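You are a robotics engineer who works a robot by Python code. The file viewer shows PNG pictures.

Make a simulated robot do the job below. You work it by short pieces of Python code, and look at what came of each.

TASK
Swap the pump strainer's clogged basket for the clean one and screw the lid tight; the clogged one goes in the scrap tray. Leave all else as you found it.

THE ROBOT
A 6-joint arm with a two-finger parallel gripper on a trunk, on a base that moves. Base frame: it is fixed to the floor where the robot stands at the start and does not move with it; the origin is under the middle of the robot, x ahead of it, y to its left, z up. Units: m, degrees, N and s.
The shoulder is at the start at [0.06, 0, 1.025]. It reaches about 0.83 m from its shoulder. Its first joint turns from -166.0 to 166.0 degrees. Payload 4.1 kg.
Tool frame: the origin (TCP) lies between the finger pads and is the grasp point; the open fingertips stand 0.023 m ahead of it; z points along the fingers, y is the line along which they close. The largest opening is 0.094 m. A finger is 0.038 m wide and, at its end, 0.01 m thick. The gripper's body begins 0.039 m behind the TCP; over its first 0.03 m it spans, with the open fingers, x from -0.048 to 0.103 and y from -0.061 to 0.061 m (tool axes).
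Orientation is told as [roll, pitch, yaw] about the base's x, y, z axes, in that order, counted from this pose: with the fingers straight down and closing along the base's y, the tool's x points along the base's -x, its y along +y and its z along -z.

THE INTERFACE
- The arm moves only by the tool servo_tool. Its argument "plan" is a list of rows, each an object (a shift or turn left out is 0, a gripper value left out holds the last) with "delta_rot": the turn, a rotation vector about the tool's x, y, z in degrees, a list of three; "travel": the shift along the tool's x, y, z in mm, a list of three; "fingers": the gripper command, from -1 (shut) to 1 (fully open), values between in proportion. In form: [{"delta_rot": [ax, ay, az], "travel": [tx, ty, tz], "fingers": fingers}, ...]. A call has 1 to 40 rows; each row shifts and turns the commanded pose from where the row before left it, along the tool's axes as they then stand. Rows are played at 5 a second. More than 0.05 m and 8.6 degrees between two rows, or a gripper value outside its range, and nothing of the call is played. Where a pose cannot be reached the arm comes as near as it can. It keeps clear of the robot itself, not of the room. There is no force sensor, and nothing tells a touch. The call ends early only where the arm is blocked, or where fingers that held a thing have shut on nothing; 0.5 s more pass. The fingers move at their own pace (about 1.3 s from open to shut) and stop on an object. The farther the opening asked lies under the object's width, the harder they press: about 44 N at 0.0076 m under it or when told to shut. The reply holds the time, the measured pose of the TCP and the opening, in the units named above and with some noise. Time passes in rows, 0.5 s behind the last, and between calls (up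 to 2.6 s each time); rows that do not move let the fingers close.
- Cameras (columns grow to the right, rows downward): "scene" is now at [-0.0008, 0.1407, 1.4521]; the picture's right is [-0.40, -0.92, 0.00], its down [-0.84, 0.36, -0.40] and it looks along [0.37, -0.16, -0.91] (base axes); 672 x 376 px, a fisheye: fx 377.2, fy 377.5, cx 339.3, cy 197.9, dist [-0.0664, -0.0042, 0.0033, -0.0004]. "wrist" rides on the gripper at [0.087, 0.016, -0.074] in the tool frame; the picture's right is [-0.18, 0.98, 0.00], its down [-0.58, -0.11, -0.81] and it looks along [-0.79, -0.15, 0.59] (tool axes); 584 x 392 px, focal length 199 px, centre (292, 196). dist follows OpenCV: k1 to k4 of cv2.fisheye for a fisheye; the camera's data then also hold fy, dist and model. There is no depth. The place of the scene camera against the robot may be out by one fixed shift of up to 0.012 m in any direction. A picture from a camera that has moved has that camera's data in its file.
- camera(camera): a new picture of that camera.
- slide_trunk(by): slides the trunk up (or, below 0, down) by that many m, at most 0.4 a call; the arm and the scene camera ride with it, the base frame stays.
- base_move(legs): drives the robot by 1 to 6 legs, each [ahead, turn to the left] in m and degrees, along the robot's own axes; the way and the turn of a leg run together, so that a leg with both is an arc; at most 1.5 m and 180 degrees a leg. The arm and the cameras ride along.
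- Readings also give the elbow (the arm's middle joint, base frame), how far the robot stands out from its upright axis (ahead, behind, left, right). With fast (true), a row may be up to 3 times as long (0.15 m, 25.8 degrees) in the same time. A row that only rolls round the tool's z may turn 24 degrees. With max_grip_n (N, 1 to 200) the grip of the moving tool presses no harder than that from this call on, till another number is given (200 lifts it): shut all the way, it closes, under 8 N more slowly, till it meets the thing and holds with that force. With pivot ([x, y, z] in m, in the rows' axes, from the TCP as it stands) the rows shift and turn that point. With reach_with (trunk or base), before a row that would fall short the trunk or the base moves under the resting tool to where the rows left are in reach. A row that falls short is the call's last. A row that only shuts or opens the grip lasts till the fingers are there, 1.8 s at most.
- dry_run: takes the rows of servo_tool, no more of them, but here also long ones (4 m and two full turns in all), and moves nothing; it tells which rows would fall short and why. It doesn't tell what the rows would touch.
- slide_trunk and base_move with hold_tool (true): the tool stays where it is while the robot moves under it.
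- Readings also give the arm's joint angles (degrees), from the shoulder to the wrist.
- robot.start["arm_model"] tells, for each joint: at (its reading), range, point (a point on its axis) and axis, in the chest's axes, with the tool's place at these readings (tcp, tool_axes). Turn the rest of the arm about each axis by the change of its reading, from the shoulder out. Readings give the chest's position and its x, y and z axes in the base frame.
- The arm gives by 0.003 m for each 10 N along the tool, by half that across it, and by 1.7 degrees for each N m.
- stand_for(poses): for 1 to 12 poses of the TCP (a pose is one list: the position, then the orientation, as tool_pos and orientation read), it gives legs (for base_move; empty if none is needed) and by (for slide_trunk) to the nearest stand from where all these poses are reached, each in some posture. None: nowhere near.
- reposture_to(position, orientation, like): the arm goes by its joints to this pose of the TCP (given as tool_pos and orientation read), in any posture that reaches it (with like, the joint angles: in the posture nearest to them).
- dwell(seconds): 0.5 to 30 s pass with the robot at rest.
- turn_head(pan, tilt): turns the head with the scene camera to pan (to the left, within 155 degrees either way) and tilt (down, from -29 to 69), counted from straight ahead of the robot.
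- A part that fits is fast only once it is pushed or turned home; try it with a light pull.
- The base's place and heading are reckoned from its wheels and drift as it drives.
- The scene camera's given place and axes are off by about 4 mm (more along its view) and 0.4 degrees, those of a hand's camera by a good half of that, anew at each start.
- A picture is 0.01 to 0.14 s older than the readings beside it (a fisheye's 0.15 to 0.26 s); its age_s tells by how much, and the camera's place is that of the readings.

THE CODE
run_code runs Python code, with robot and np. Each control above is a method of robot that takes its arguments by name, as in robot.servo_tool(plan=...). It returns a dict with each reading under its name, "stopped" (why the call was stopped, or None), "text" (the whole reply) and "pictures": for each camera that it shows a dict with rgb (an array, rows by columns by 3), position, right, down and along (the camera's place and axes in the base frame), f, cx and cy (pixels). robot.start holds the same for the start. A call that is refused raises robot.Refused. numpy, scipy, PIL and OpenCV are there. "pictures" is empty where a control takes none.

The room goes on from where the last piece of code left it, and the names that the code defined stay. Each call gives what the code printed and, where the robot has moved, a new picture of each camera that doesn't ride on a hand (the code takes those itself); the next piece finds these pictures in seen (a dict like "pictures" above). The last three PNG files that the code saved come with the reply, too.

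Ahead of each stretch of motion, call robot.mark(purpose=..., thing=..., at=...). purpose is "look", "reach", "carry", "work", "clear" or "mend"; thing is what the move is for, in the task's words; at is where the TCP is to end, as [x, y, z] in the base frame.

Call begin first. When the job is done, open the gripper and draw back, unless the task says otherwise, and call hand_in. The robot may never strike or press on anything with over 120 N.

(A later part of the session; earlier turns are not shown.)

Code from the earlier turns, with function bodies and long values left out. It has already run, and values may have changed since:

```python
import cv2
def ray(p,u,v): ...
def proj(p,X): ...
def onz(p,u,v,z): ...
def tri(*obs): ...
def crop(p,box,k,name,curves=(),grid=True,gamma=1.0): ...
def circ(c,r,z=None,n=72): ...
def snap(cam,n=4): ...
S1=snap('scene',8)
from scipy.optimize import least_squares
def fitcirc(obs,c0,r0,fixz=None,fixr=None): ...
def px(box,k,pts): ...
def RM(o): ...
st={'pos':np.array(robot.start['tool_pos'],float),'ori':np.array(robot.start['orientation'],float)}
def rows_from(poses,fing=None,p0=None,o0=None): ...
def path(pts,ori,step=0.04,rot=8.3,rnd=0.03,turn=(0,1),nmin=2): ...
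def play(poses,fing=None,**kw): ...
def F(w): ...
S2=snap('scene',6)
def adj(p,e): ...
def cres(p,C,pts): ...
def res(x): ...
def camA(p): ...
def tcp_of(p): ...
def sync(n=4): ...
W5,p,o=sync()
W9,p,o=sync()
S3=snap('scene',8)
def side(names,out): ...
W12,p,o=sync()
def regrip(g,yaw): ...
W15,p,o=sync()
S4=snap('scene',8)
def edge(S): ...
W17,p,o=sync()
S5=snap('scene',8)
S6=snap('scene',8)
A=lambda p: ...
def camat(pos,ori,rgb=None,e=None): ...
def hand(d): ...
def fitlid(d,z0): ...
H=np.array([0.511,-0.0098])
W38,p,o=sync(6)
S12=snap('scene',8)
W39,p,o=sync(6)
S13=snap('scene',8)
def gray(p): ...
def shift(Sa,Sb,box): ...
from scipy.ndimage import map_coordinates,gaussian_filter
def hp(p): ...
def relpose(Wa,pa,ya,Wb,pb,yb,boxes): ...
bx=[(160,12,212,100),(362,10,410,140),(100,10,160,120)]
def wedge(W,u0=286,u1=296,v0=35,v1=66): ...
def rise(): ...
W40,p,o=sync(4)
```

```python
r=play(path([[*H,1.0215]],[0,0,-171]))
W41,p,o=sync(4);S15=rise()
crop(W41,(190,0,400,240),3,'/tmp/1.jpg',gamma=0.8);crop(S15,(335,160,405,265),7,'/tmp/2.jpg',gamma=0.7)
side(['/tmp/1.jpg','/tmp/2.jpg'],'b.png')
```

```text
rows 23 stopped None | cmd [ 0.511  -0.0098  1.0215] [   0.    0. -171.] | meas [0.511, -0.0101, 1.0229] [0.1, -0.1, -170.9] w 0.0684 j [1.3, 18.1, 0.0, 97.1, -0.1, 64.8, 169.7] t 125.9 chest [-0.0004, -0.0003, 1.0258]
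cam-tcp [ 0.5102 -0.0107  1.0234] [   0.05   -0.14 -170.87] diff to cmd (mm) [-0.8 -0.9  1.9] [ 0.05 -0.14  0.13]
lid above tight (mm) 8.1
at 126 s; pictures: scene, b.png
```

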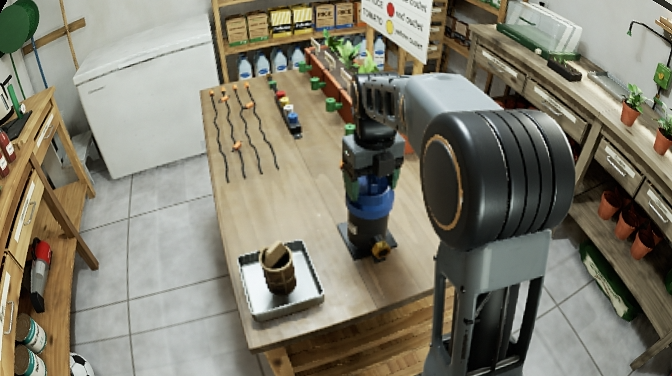

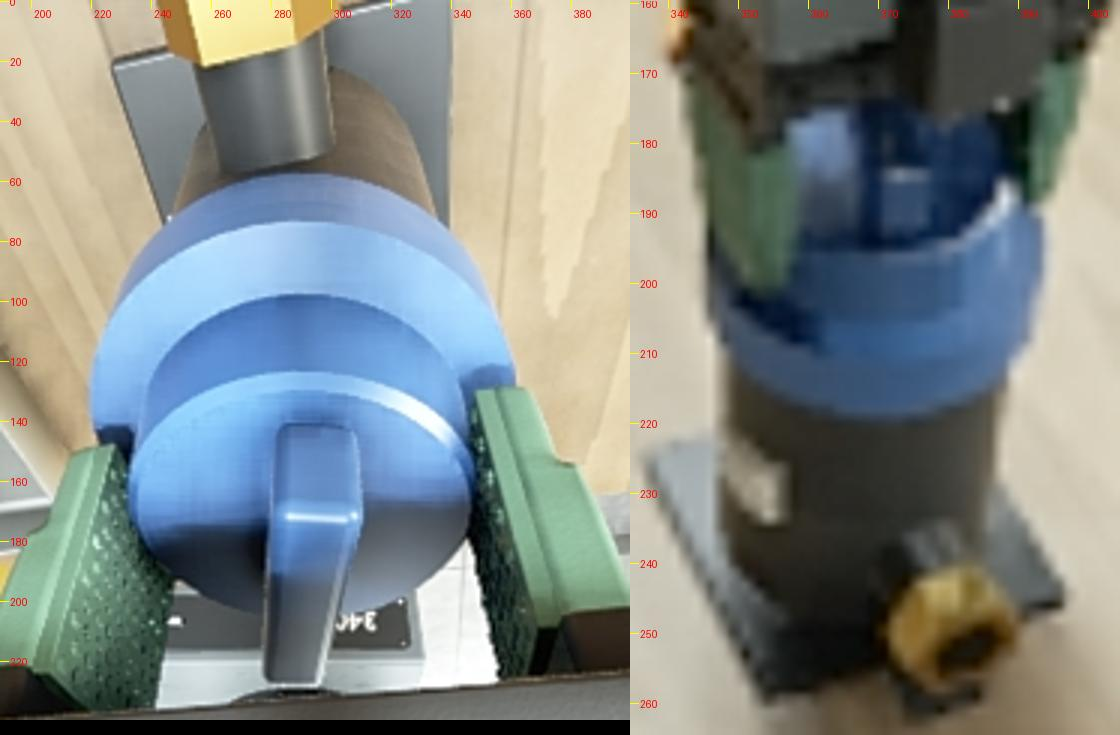

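```python
def regrip2(z,yaw):
    g=np.array([*H,z]);g1=g+[0,0,0.001]
    P=[(g,st['ori'].copy()),(g,st['ori'].copy())]
    Q=[(g1,o_) for _,o_ in path([st['pos']],[0,0,yaw],rot=23.5)]
    P+=Q+[(g,Q[-1][1]),(g,Q[-1][1])]
    return play(P,[F(0.088)]*(len(P)-1)+[-1])
H=np.array([0.511,-0.0101])
robot.mark(purpose='reach',thing='strainer lid (new grip)',at=[*H,1.0235])
regrip2(1.0235,169)
W42,p,o=sync(4)
robot.mark(purpose='work',thing='strainer lid (screw tight)',at=[*H,1.019])
r=play(path([[*H,1.0192]],[0,0,-141],rot=8.5))
W43,p,o=sync(4);S16=rise()
crop(W42,(190,0,400,240),3,'/tmp/1.jpg',gamma=0.8);crop(W43,(190,0,400,240),3,'/tmp/2.jpg',gamma=0.8)
side(['/tmp/1.jpg','/tmp/2.jpg'],'b.png')
```

```text
rows 21 stopped None | cmd [ 0.511  -0.0101  1.0235] [  0.   0. 169.] | meas [0.511, -0.0098, 1.0228] [0.2, -0.1, 168.9] w 0.0695 j [1.3, 18.1, 0.0, 97.1, -0.1, 64.9, -170.2] t 131.4 chest [-0.0001, -0.0001, 1.0258]
cam-tcp [ 0.51   -0.0104  1.024 ] [  0.12  -0.23 169.1 ] diff to cmd (mm) [-1.  -0.3  0.5] [ 0.12 -0.23  0.1 ]
rows 39 stopped None | cmd [ 0.511  -0.0101  1.0192] [   0.    0. -141.] | meas [0.5119, -0.0114, 1.0205] [0.1, 0.0, -141.0] w 0.0695 j [1.3, 18.2, 0.0, 97.5, -0.1, 64.2, 139.8] t 139.5 chest [-0.0002, -0.0003, 1.0258]
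cam-tcp [ 0.5109 -0.0092  1.0209] [   0.07   -0.08 -140.93] diff to cmd (mm) [-0.1  0.9  1.7] [ 0.07 -0.08  0.07]
lid above tight (mm) 4.0
at 140 s; pictures: scene, b.png
```

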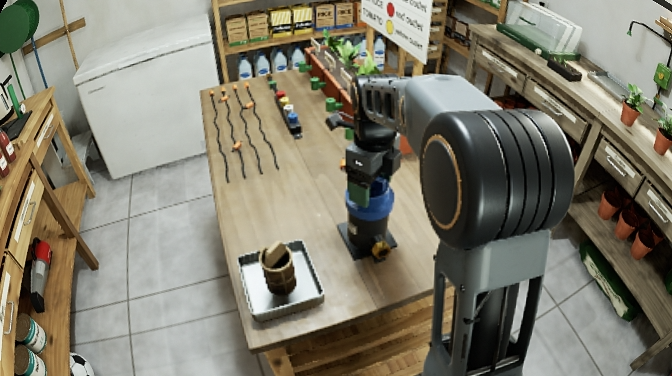

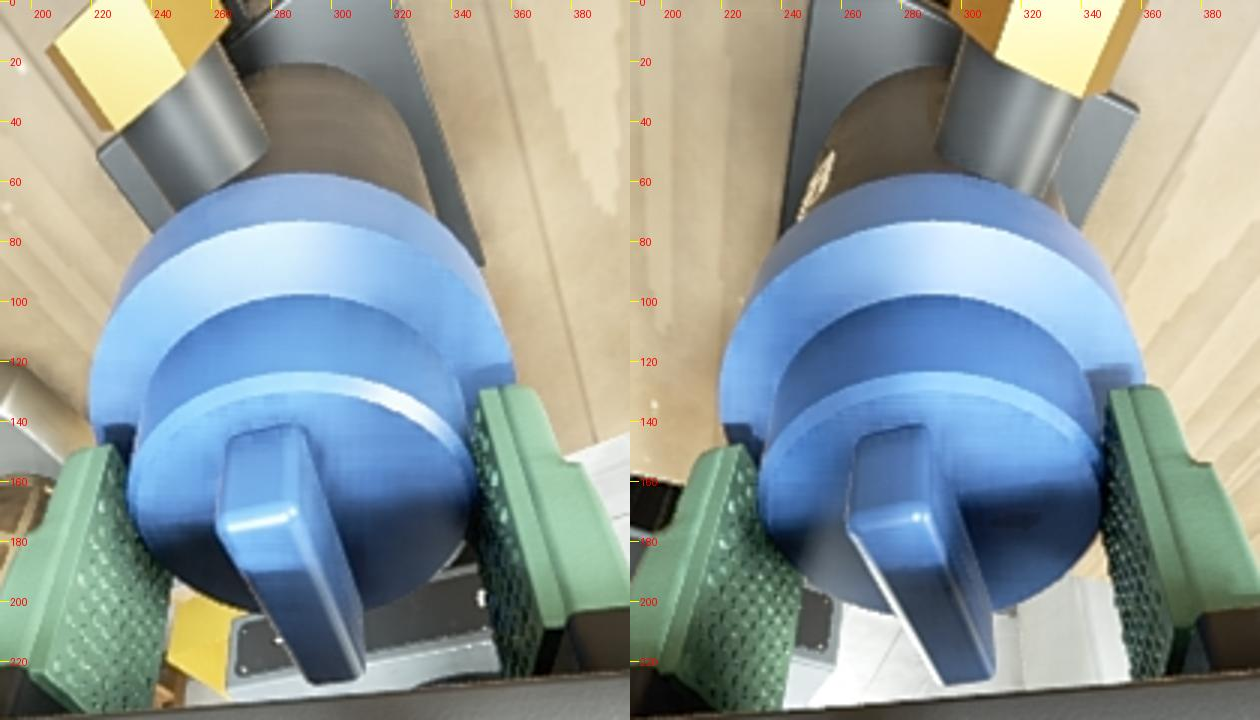

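```python
r=play(path([[*H,1.0192]],[0,0,-171],rot=12))
robot.mark(purpose='reach',thing='strainer lid (new grip)',at=[*H,1.0197])
regrip2(1.0197,169)
W44,p,o=sync(4)
robot.mark(purpose='work',thing='strainer lid (screw tight)',at=[*H,1.016])
r=play(path([[*H,1.0168]],[0,0,-61],rot=8.5))
W45,p,o=sync(4);S17=rise()
crop(W44,(190,0,400,240),3,'/tmp/1.jpg',gamma=0.8);crop(W45,(190,0,400,240),3,'/tmp/2.jpg',gamma=0.8)
side(['/tmp/1.jpg','/tmp/2.jpg'],'b.png')
```

```text
rows 5 stopped None | cmd [ 0.511  -0.0101  1.0192] [   0.    0. -171.] | meas [0.5118, -0.0111, 1.0202] [0.1, 0.0, -171.0] w 0.0695 j [1.3, 18.3, 0.0, 97.5, -0.1, 64.2, 169.9] t 140.9 chest [-0.0001, -0.0001, 1.0258]
rows 21 stopped None | cmd [ 0.511  -0.0101  1.0197] [  0.   0. 169.] | meas [0.5119, -0.0102, 1.0196] [0.2, -0.2, 168.9] w 0.0695 j [1.2, 18.4, 0.0, 97.3, -0.1, 64.6, -170.1] t 147.0 chest [-0.0002, -0.0003, 1.0258]
cam-tcp [ 0.5099 -0.0098  1.0208] [  0.19  -0.32 168.95] diff to cmd (mm) [-1.1  0.3  1.1] [ 0.19 -0.32 -0.05]
rows 29 stopped None | cmd [ 0.511  -0.0101  1.0168] [  0.   0. -61.] | meas [0.5124, -0.0105, 1.0173] [0.2, 0.0, -61.3] w 0.0695 j [1.4, 18.4, 0.0, 97.6, 0.1, 63.8, 59.8] t 153.2 chest [0.0002, -0.0004, 1.0259]
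cam-tcp [ 0.5111 -0.0109  1.0183] [  0.22  -0.04 -61.24] diff to cmd (mm) [ 0.1 -0.8  1.5] [ 0.22 -0.04 -0.24]
lid above tight (mm) 1.9
at 153 s; pictures: scene, b.png
```

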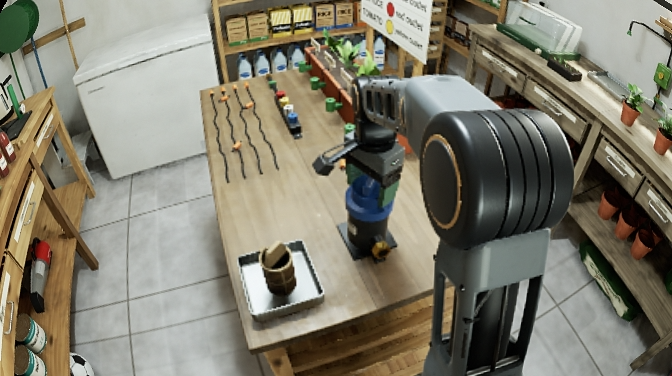

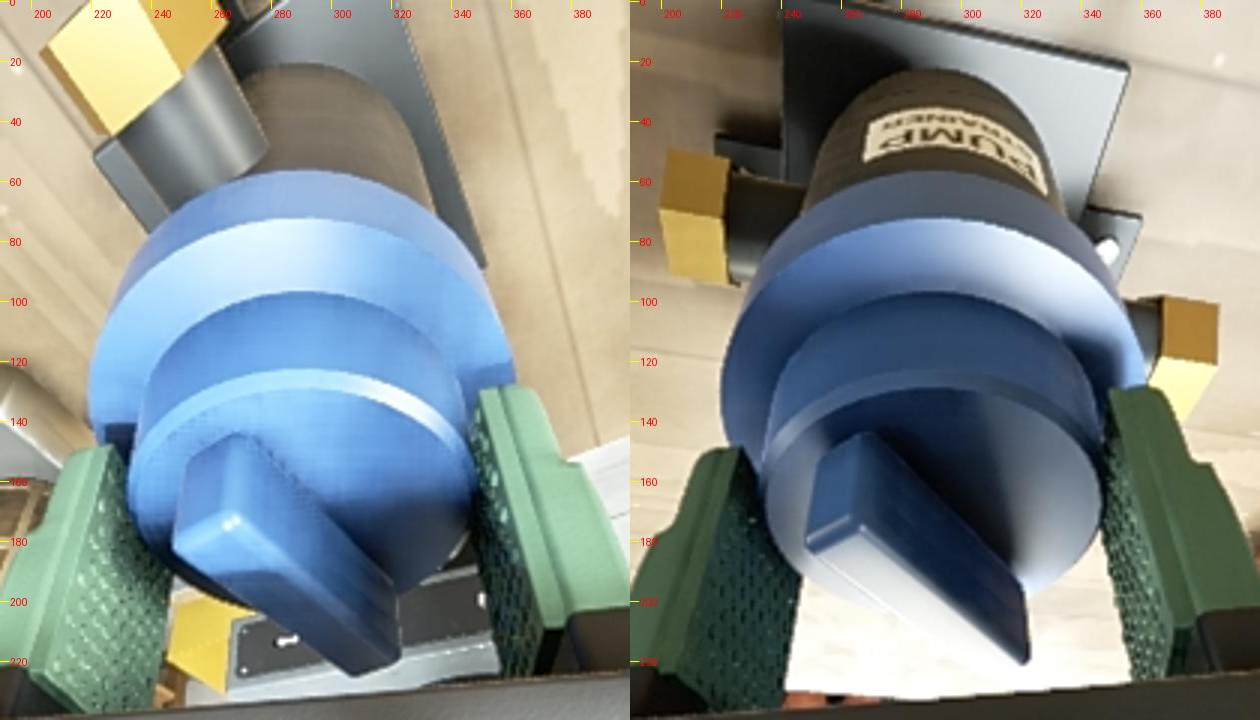

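```python
r=play(path([[*H,1.0158]],[0,0,-171],rot=8.5))
W46,p,o=sync(4);S18=rise()
crop(W44,(190,0,400,240),3,'/tmp/1.jpg',gamma=0.8);crop(W46,(190,0,400,240),3,'/tmp/2.jpg',gamma=0.8)
side(['/tmp/1.jpg','/tmp/2.jpg'],'b.png')
```

```text
rows 15 stopped None | cmd [ 0.511  -0.0101  1.0158] [   0.    0. -171.] | meas [0.5128, -0.0094, 1.0149] [0.1, 0.0, -171.1] w 0.0695 j [1.3, 18.4, 0.0, 97.9, -0.2, 63.7, 169.8] t 156.4 chest [0.0, -0.0001, 1.0258]
cam-tcp [ 0.5114 -0.0104  1.017 ] [   0.14   -0.09 -170.92] diff to cmd (mm) [ 0.4 -0.3  1.2] [ 0.14 -0.09  0.08]
lid above tight (mm) 0.8
at 156 s; pictures: scene, b.png
```

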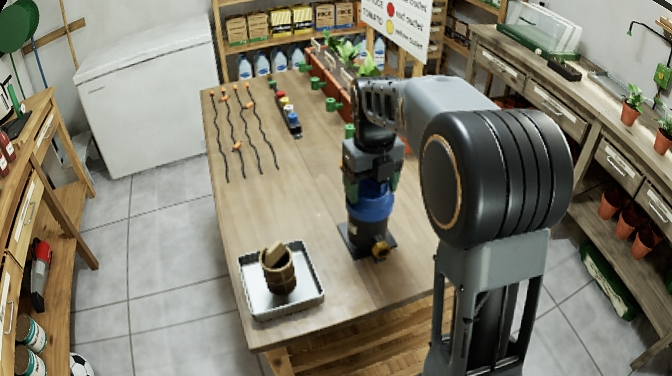

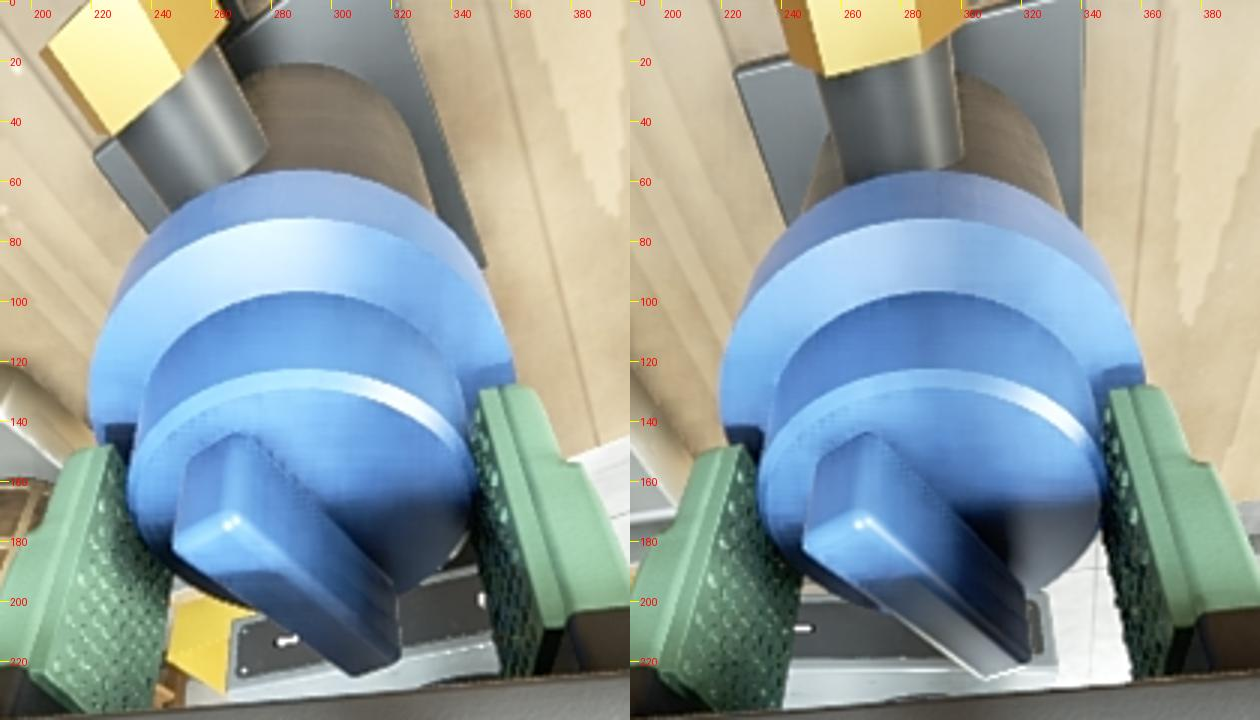

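```python
robot.mark(purpose='reach',thing='strainer lid (new grip)',at=[*H,1.016])
regrip2(1.016,50)
W47,p,o=sync(4)
robot.mark(purpose='work',thing='strainer lid (screw tight)',at=[*H,1.015])
r=play(path([[*H,1.0153]],[0,0,0],rot=7))
W48,p,o=sync(4);S19=rise()
def cmpw(a,b):
    crop(a,(210,50,380,240),4,'/tmp/1.jpg',gamma=0.8);crop(b,(210,50,380,240),4,'/tmp/2.jpg',gamma=0.8)
    side(['/tmp/1.jpg','/tmp/2.jpg'],'b.png')
cmpw(W47,W48)
```

```text
rows 16 stopped None | cmd [ 0.511  -0.0101  1.016 ] [ 0.  0. 50.] | meas [0.5125, -0.0101, 1.0165] [0.0, 0.0, 50.1] w 0.0685 j [1.3, 18.6, 0.0, 97.6, 0.0, 63.8, -51.5] t 161.4 chest [-0.0002, -0.0004, 1.0258]
cam-tcp [ 0.5108 -0.0099  1.0181] [-0.07 -0.29 50.14] diff to cmd (mm) [-0.2  0.2  2.1] [-0.07 -0.29  0.14]
rows 9 stopped None | cmd [ 0.511  -0.0101  1.0153] [0. 0. 0.] | meas [0.513, -0.0111, 1.0164] [0.0, 0.0, 0.4] w 0.0685 j [1.4, 18.5, 0.0, 97.8, 0.0, 63.7, -1.8] t 163.6 chest [0.0, -0.0001, 1.0258]
cam-tcp [ 0.5113 -0.0097  1.0169] [ 0.03 -0.08  0.43] diff to cmd (mm) [0.3 0.4 1.6] [ 0.03 -0.08  0.43]
lid above tight (mm) -0.2
at 164 s; pictures: scene, b.png
```

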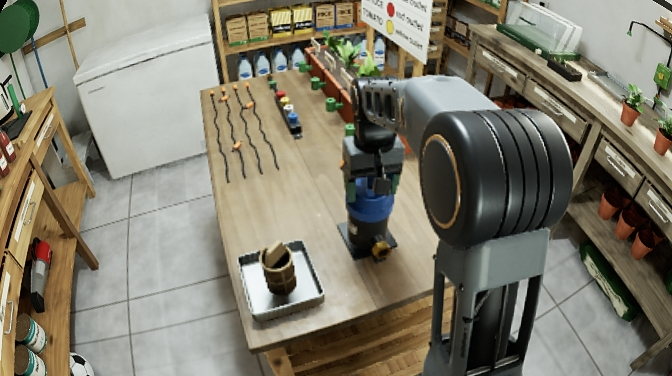

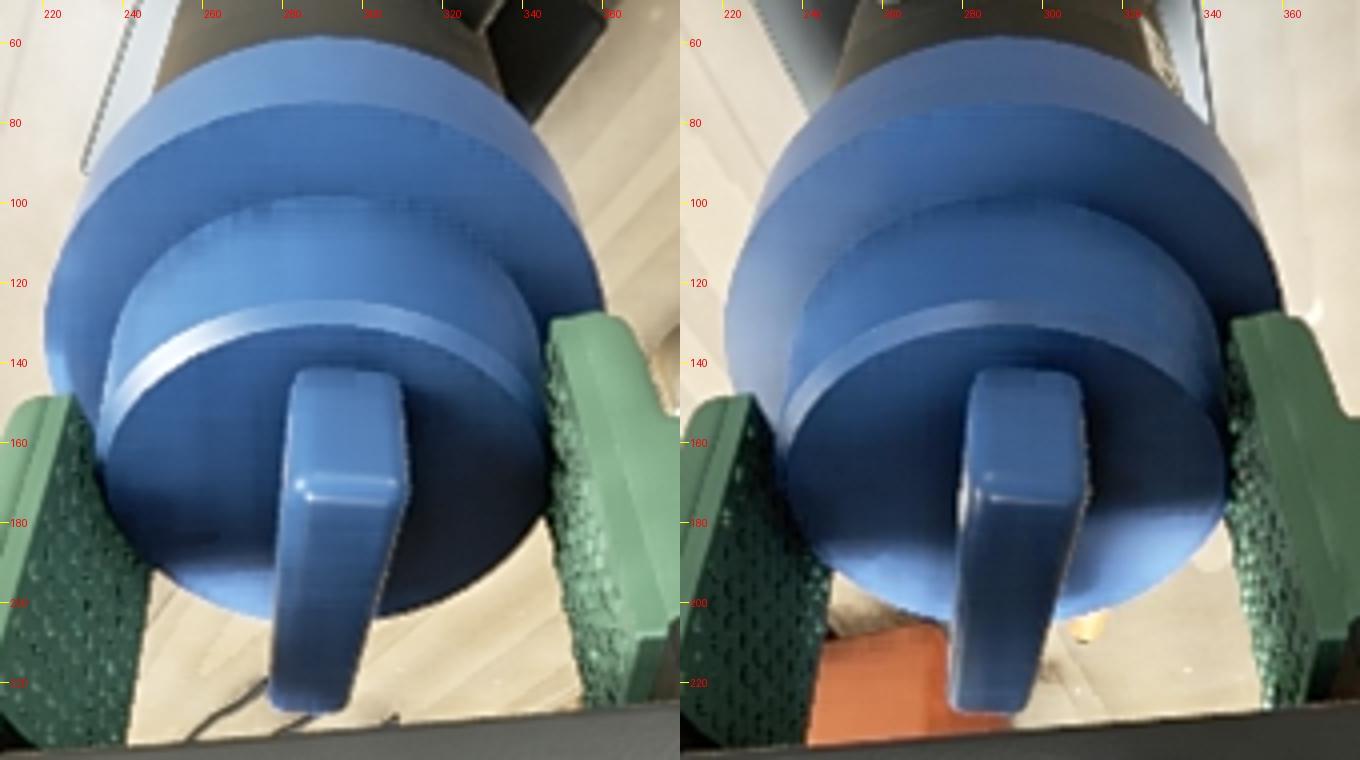

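```python
r=play(path([[*H,1.0153]],[0,0,-18],rot=5))
W49,p,o=sync(4);S20=rise()
cmpw(W48,W49)
```

```text
rows 6 stopped None | cmd [ 0.511  -0.0101  1.0153] [  0.   0. -18.] | meas [0.5127, -0.0109, 1.0163] [-0.1, -0.1, -14.3] w 0.0686 j [1.2, 18.5, 0.0, 97.9, -0.1, 63.5, 13.1] t 165.0 chest [-0.0002, -0.0005, 1.0258]
cam-tcp [ 0.5109 -0.009   1.0159] [ -0.03  -0.19 -14.16] diff to cmd (mm) [-0.1  1.1  0.6] [-0.03 -0.19  3.84]
lid above tight (mm) -0.0
at 165 s; pictures: scene, b.png
```

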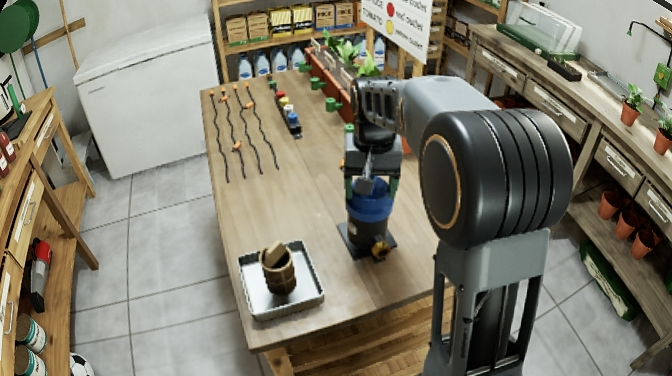

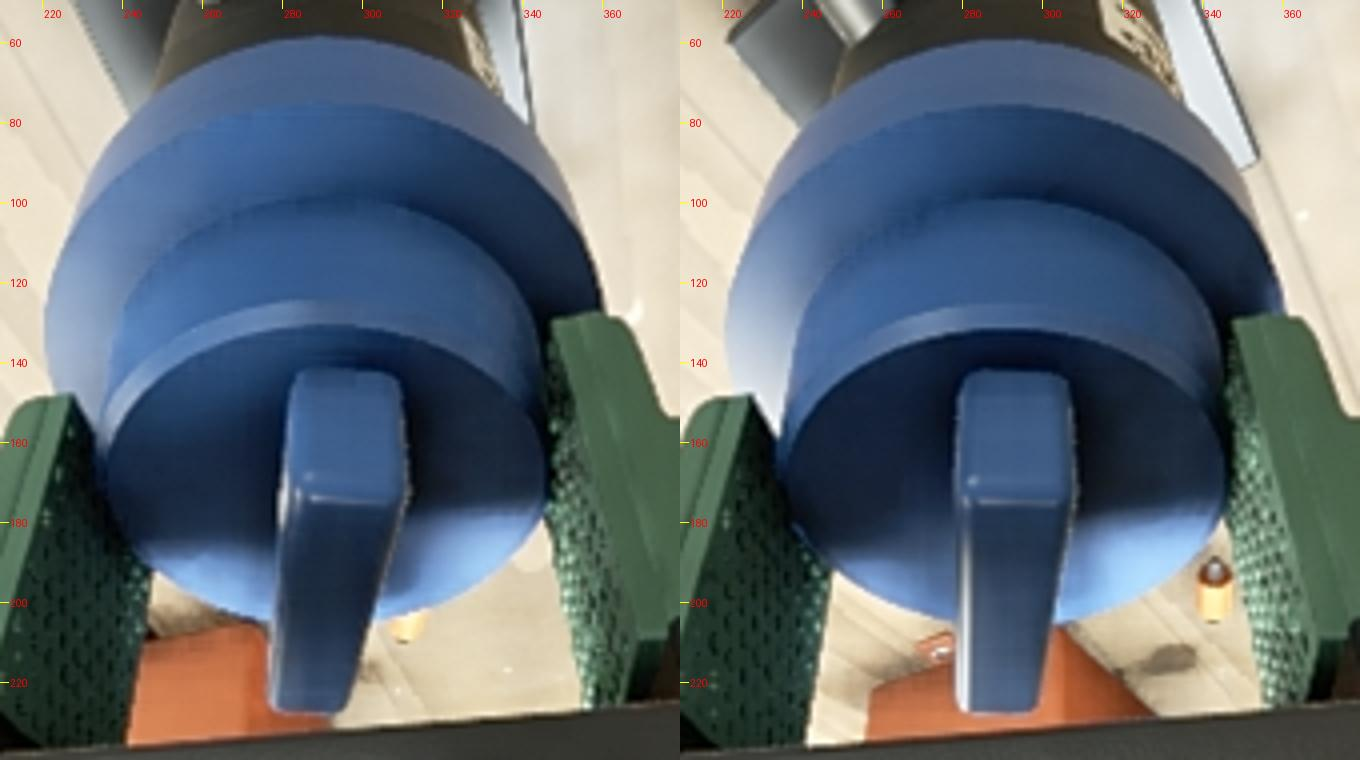

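```python
robot.mark(purpose='clear',thing='strainer lid',at=[0.44,-0.13,1.14])
q=np.array([*H,1.016]);o_=np.array([0,0,-14.5])
P0=[(q,o_),(q,o_)]
keep=(st['pos'].copy(),st['ori'].copy());st['pos'],st['ori']=q,o_
P=path([[*H,1.12],[0.44,-0.13,1.14]],o_,step=0.035,rnd=0.035)
st['pos'],st['ori']=keep
r=play(P0+P,1)
W50,p,o=sync(4);S21=rise()
crop(S1,(180,40,500,350),3,'/tmp/1.jpg');crop(S21,(180,40,500,350),3,'/tmp/2.jpg')
side(['/tmp/1.jpg','/tmp/2.jpg'],'a.png')
crop(W50,(0,0,584,392),2,'b.png')
```

```text
rows 11 stopped None | cmd [ 0.44 -0.13  1.14] [  0.    0.  -14.5] | meas [0.4404, -0.1309, 1.1399] [0.1, -0.1, -14.5] w 0.0936 j [19.0, 5.0, 0.0, 93.8, 0.1, 81.1, -4.5] t 167.5 chest [-0.0002, -0.0004, 1.0258]
cam-tcp [ 0.4398 -0.1295  1.1409] [ -0.    -0.25 -14.41] diff to cmd (mm) [-0.2  0.5  0.9] [-0.   -0.25  0.09]
lid above tight (mm) -0.8
at 168 s; pictures: scene, a.png, b.png
```

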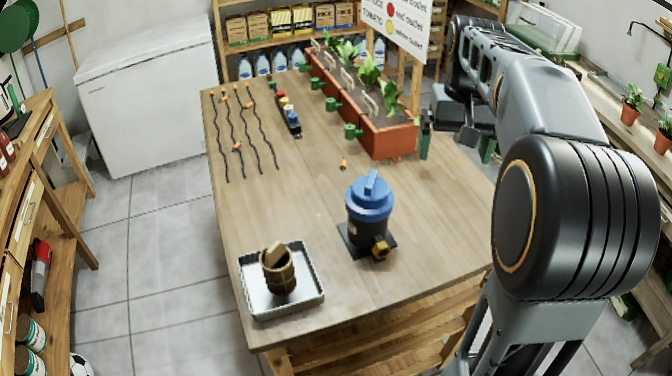

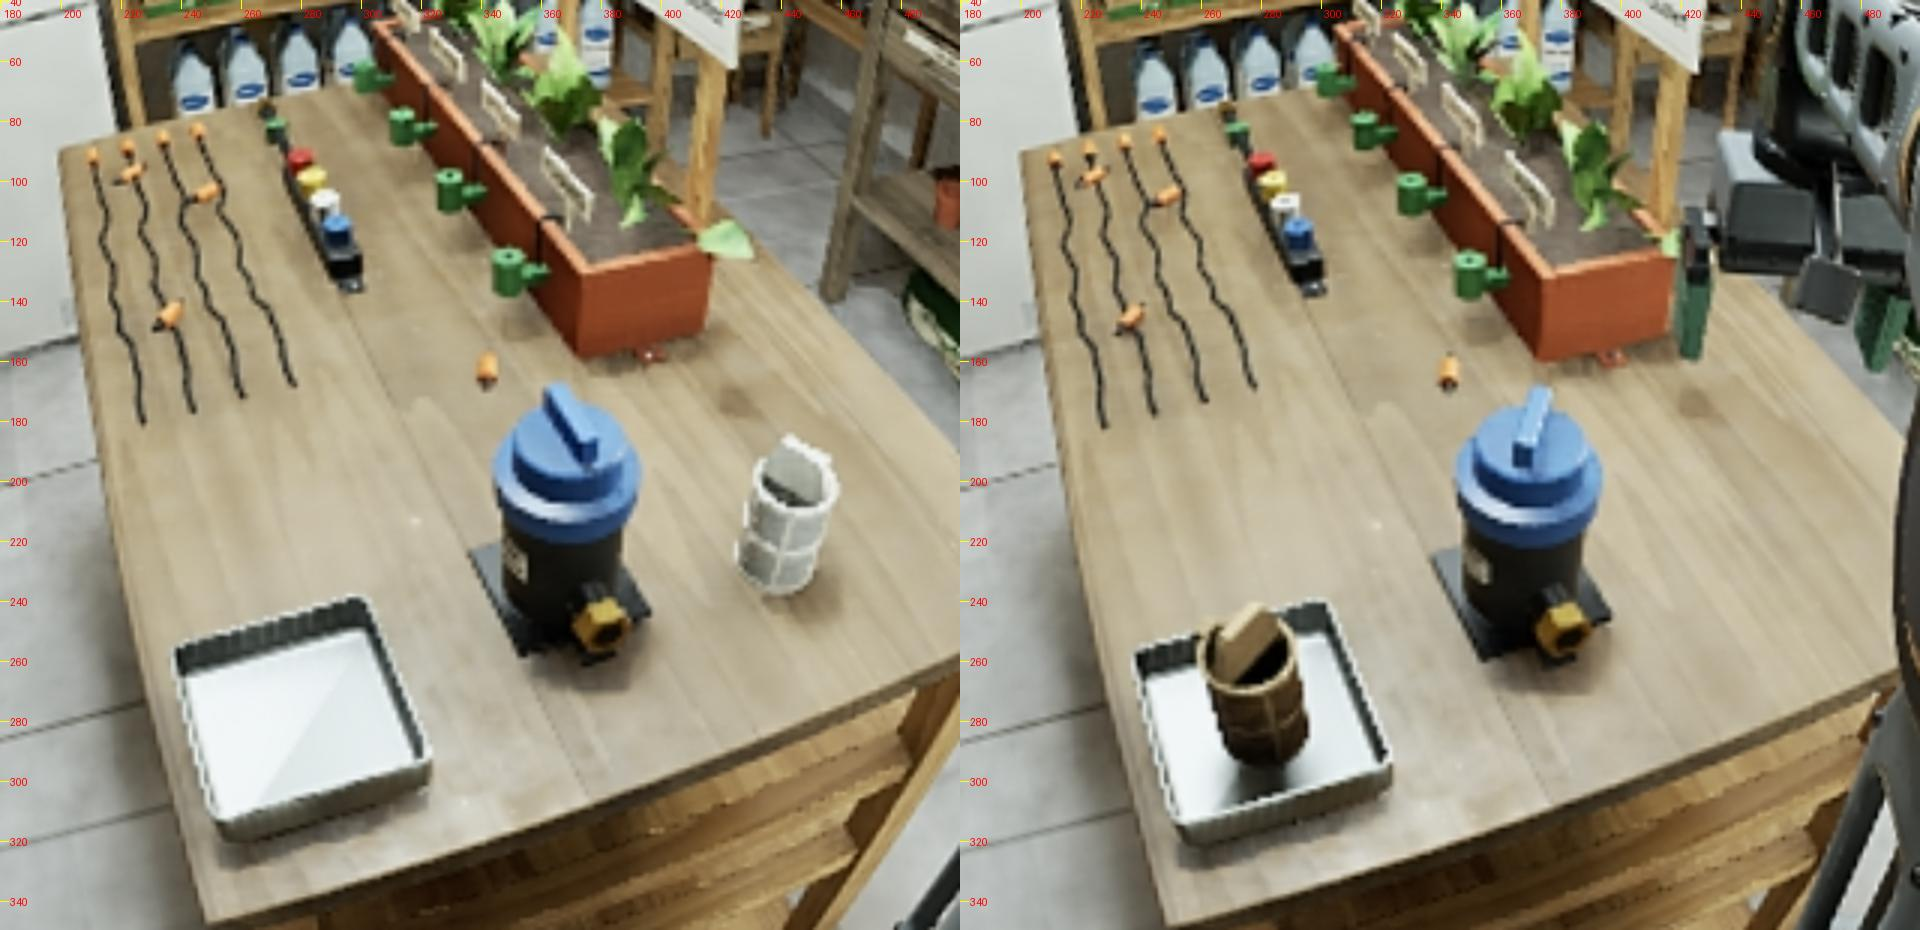

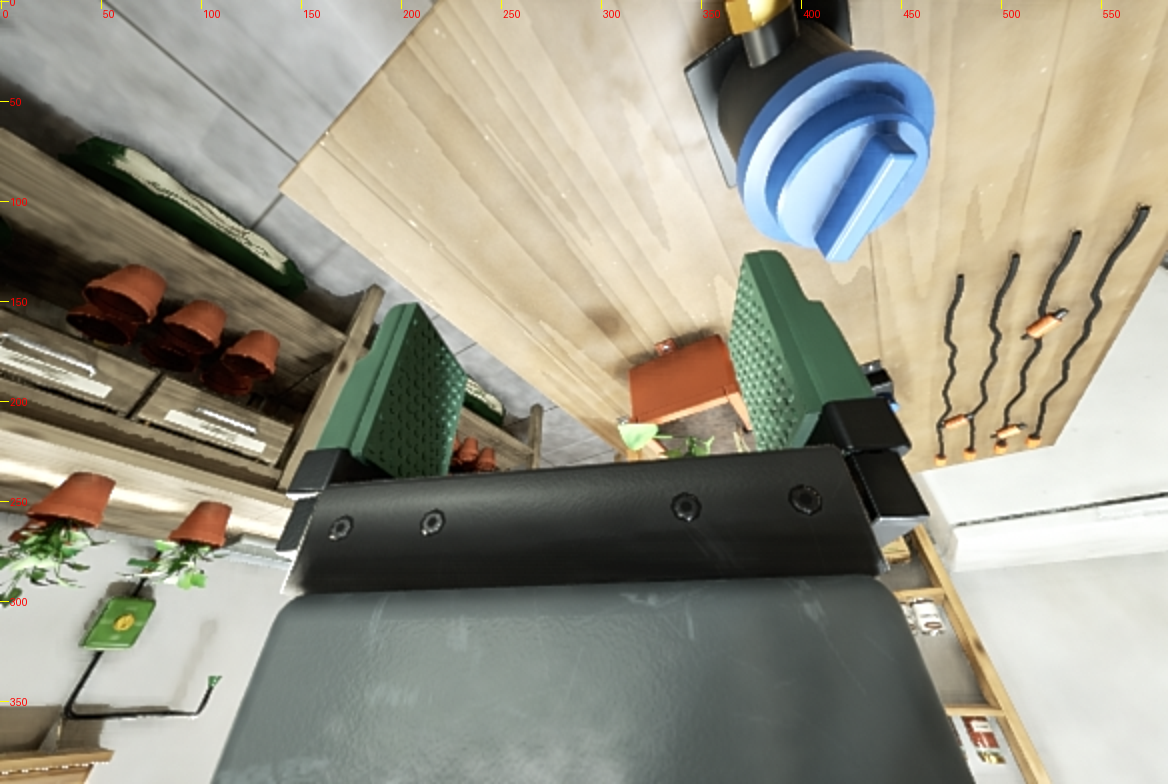

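Request:
hand_in()

```text
Handed in.
```

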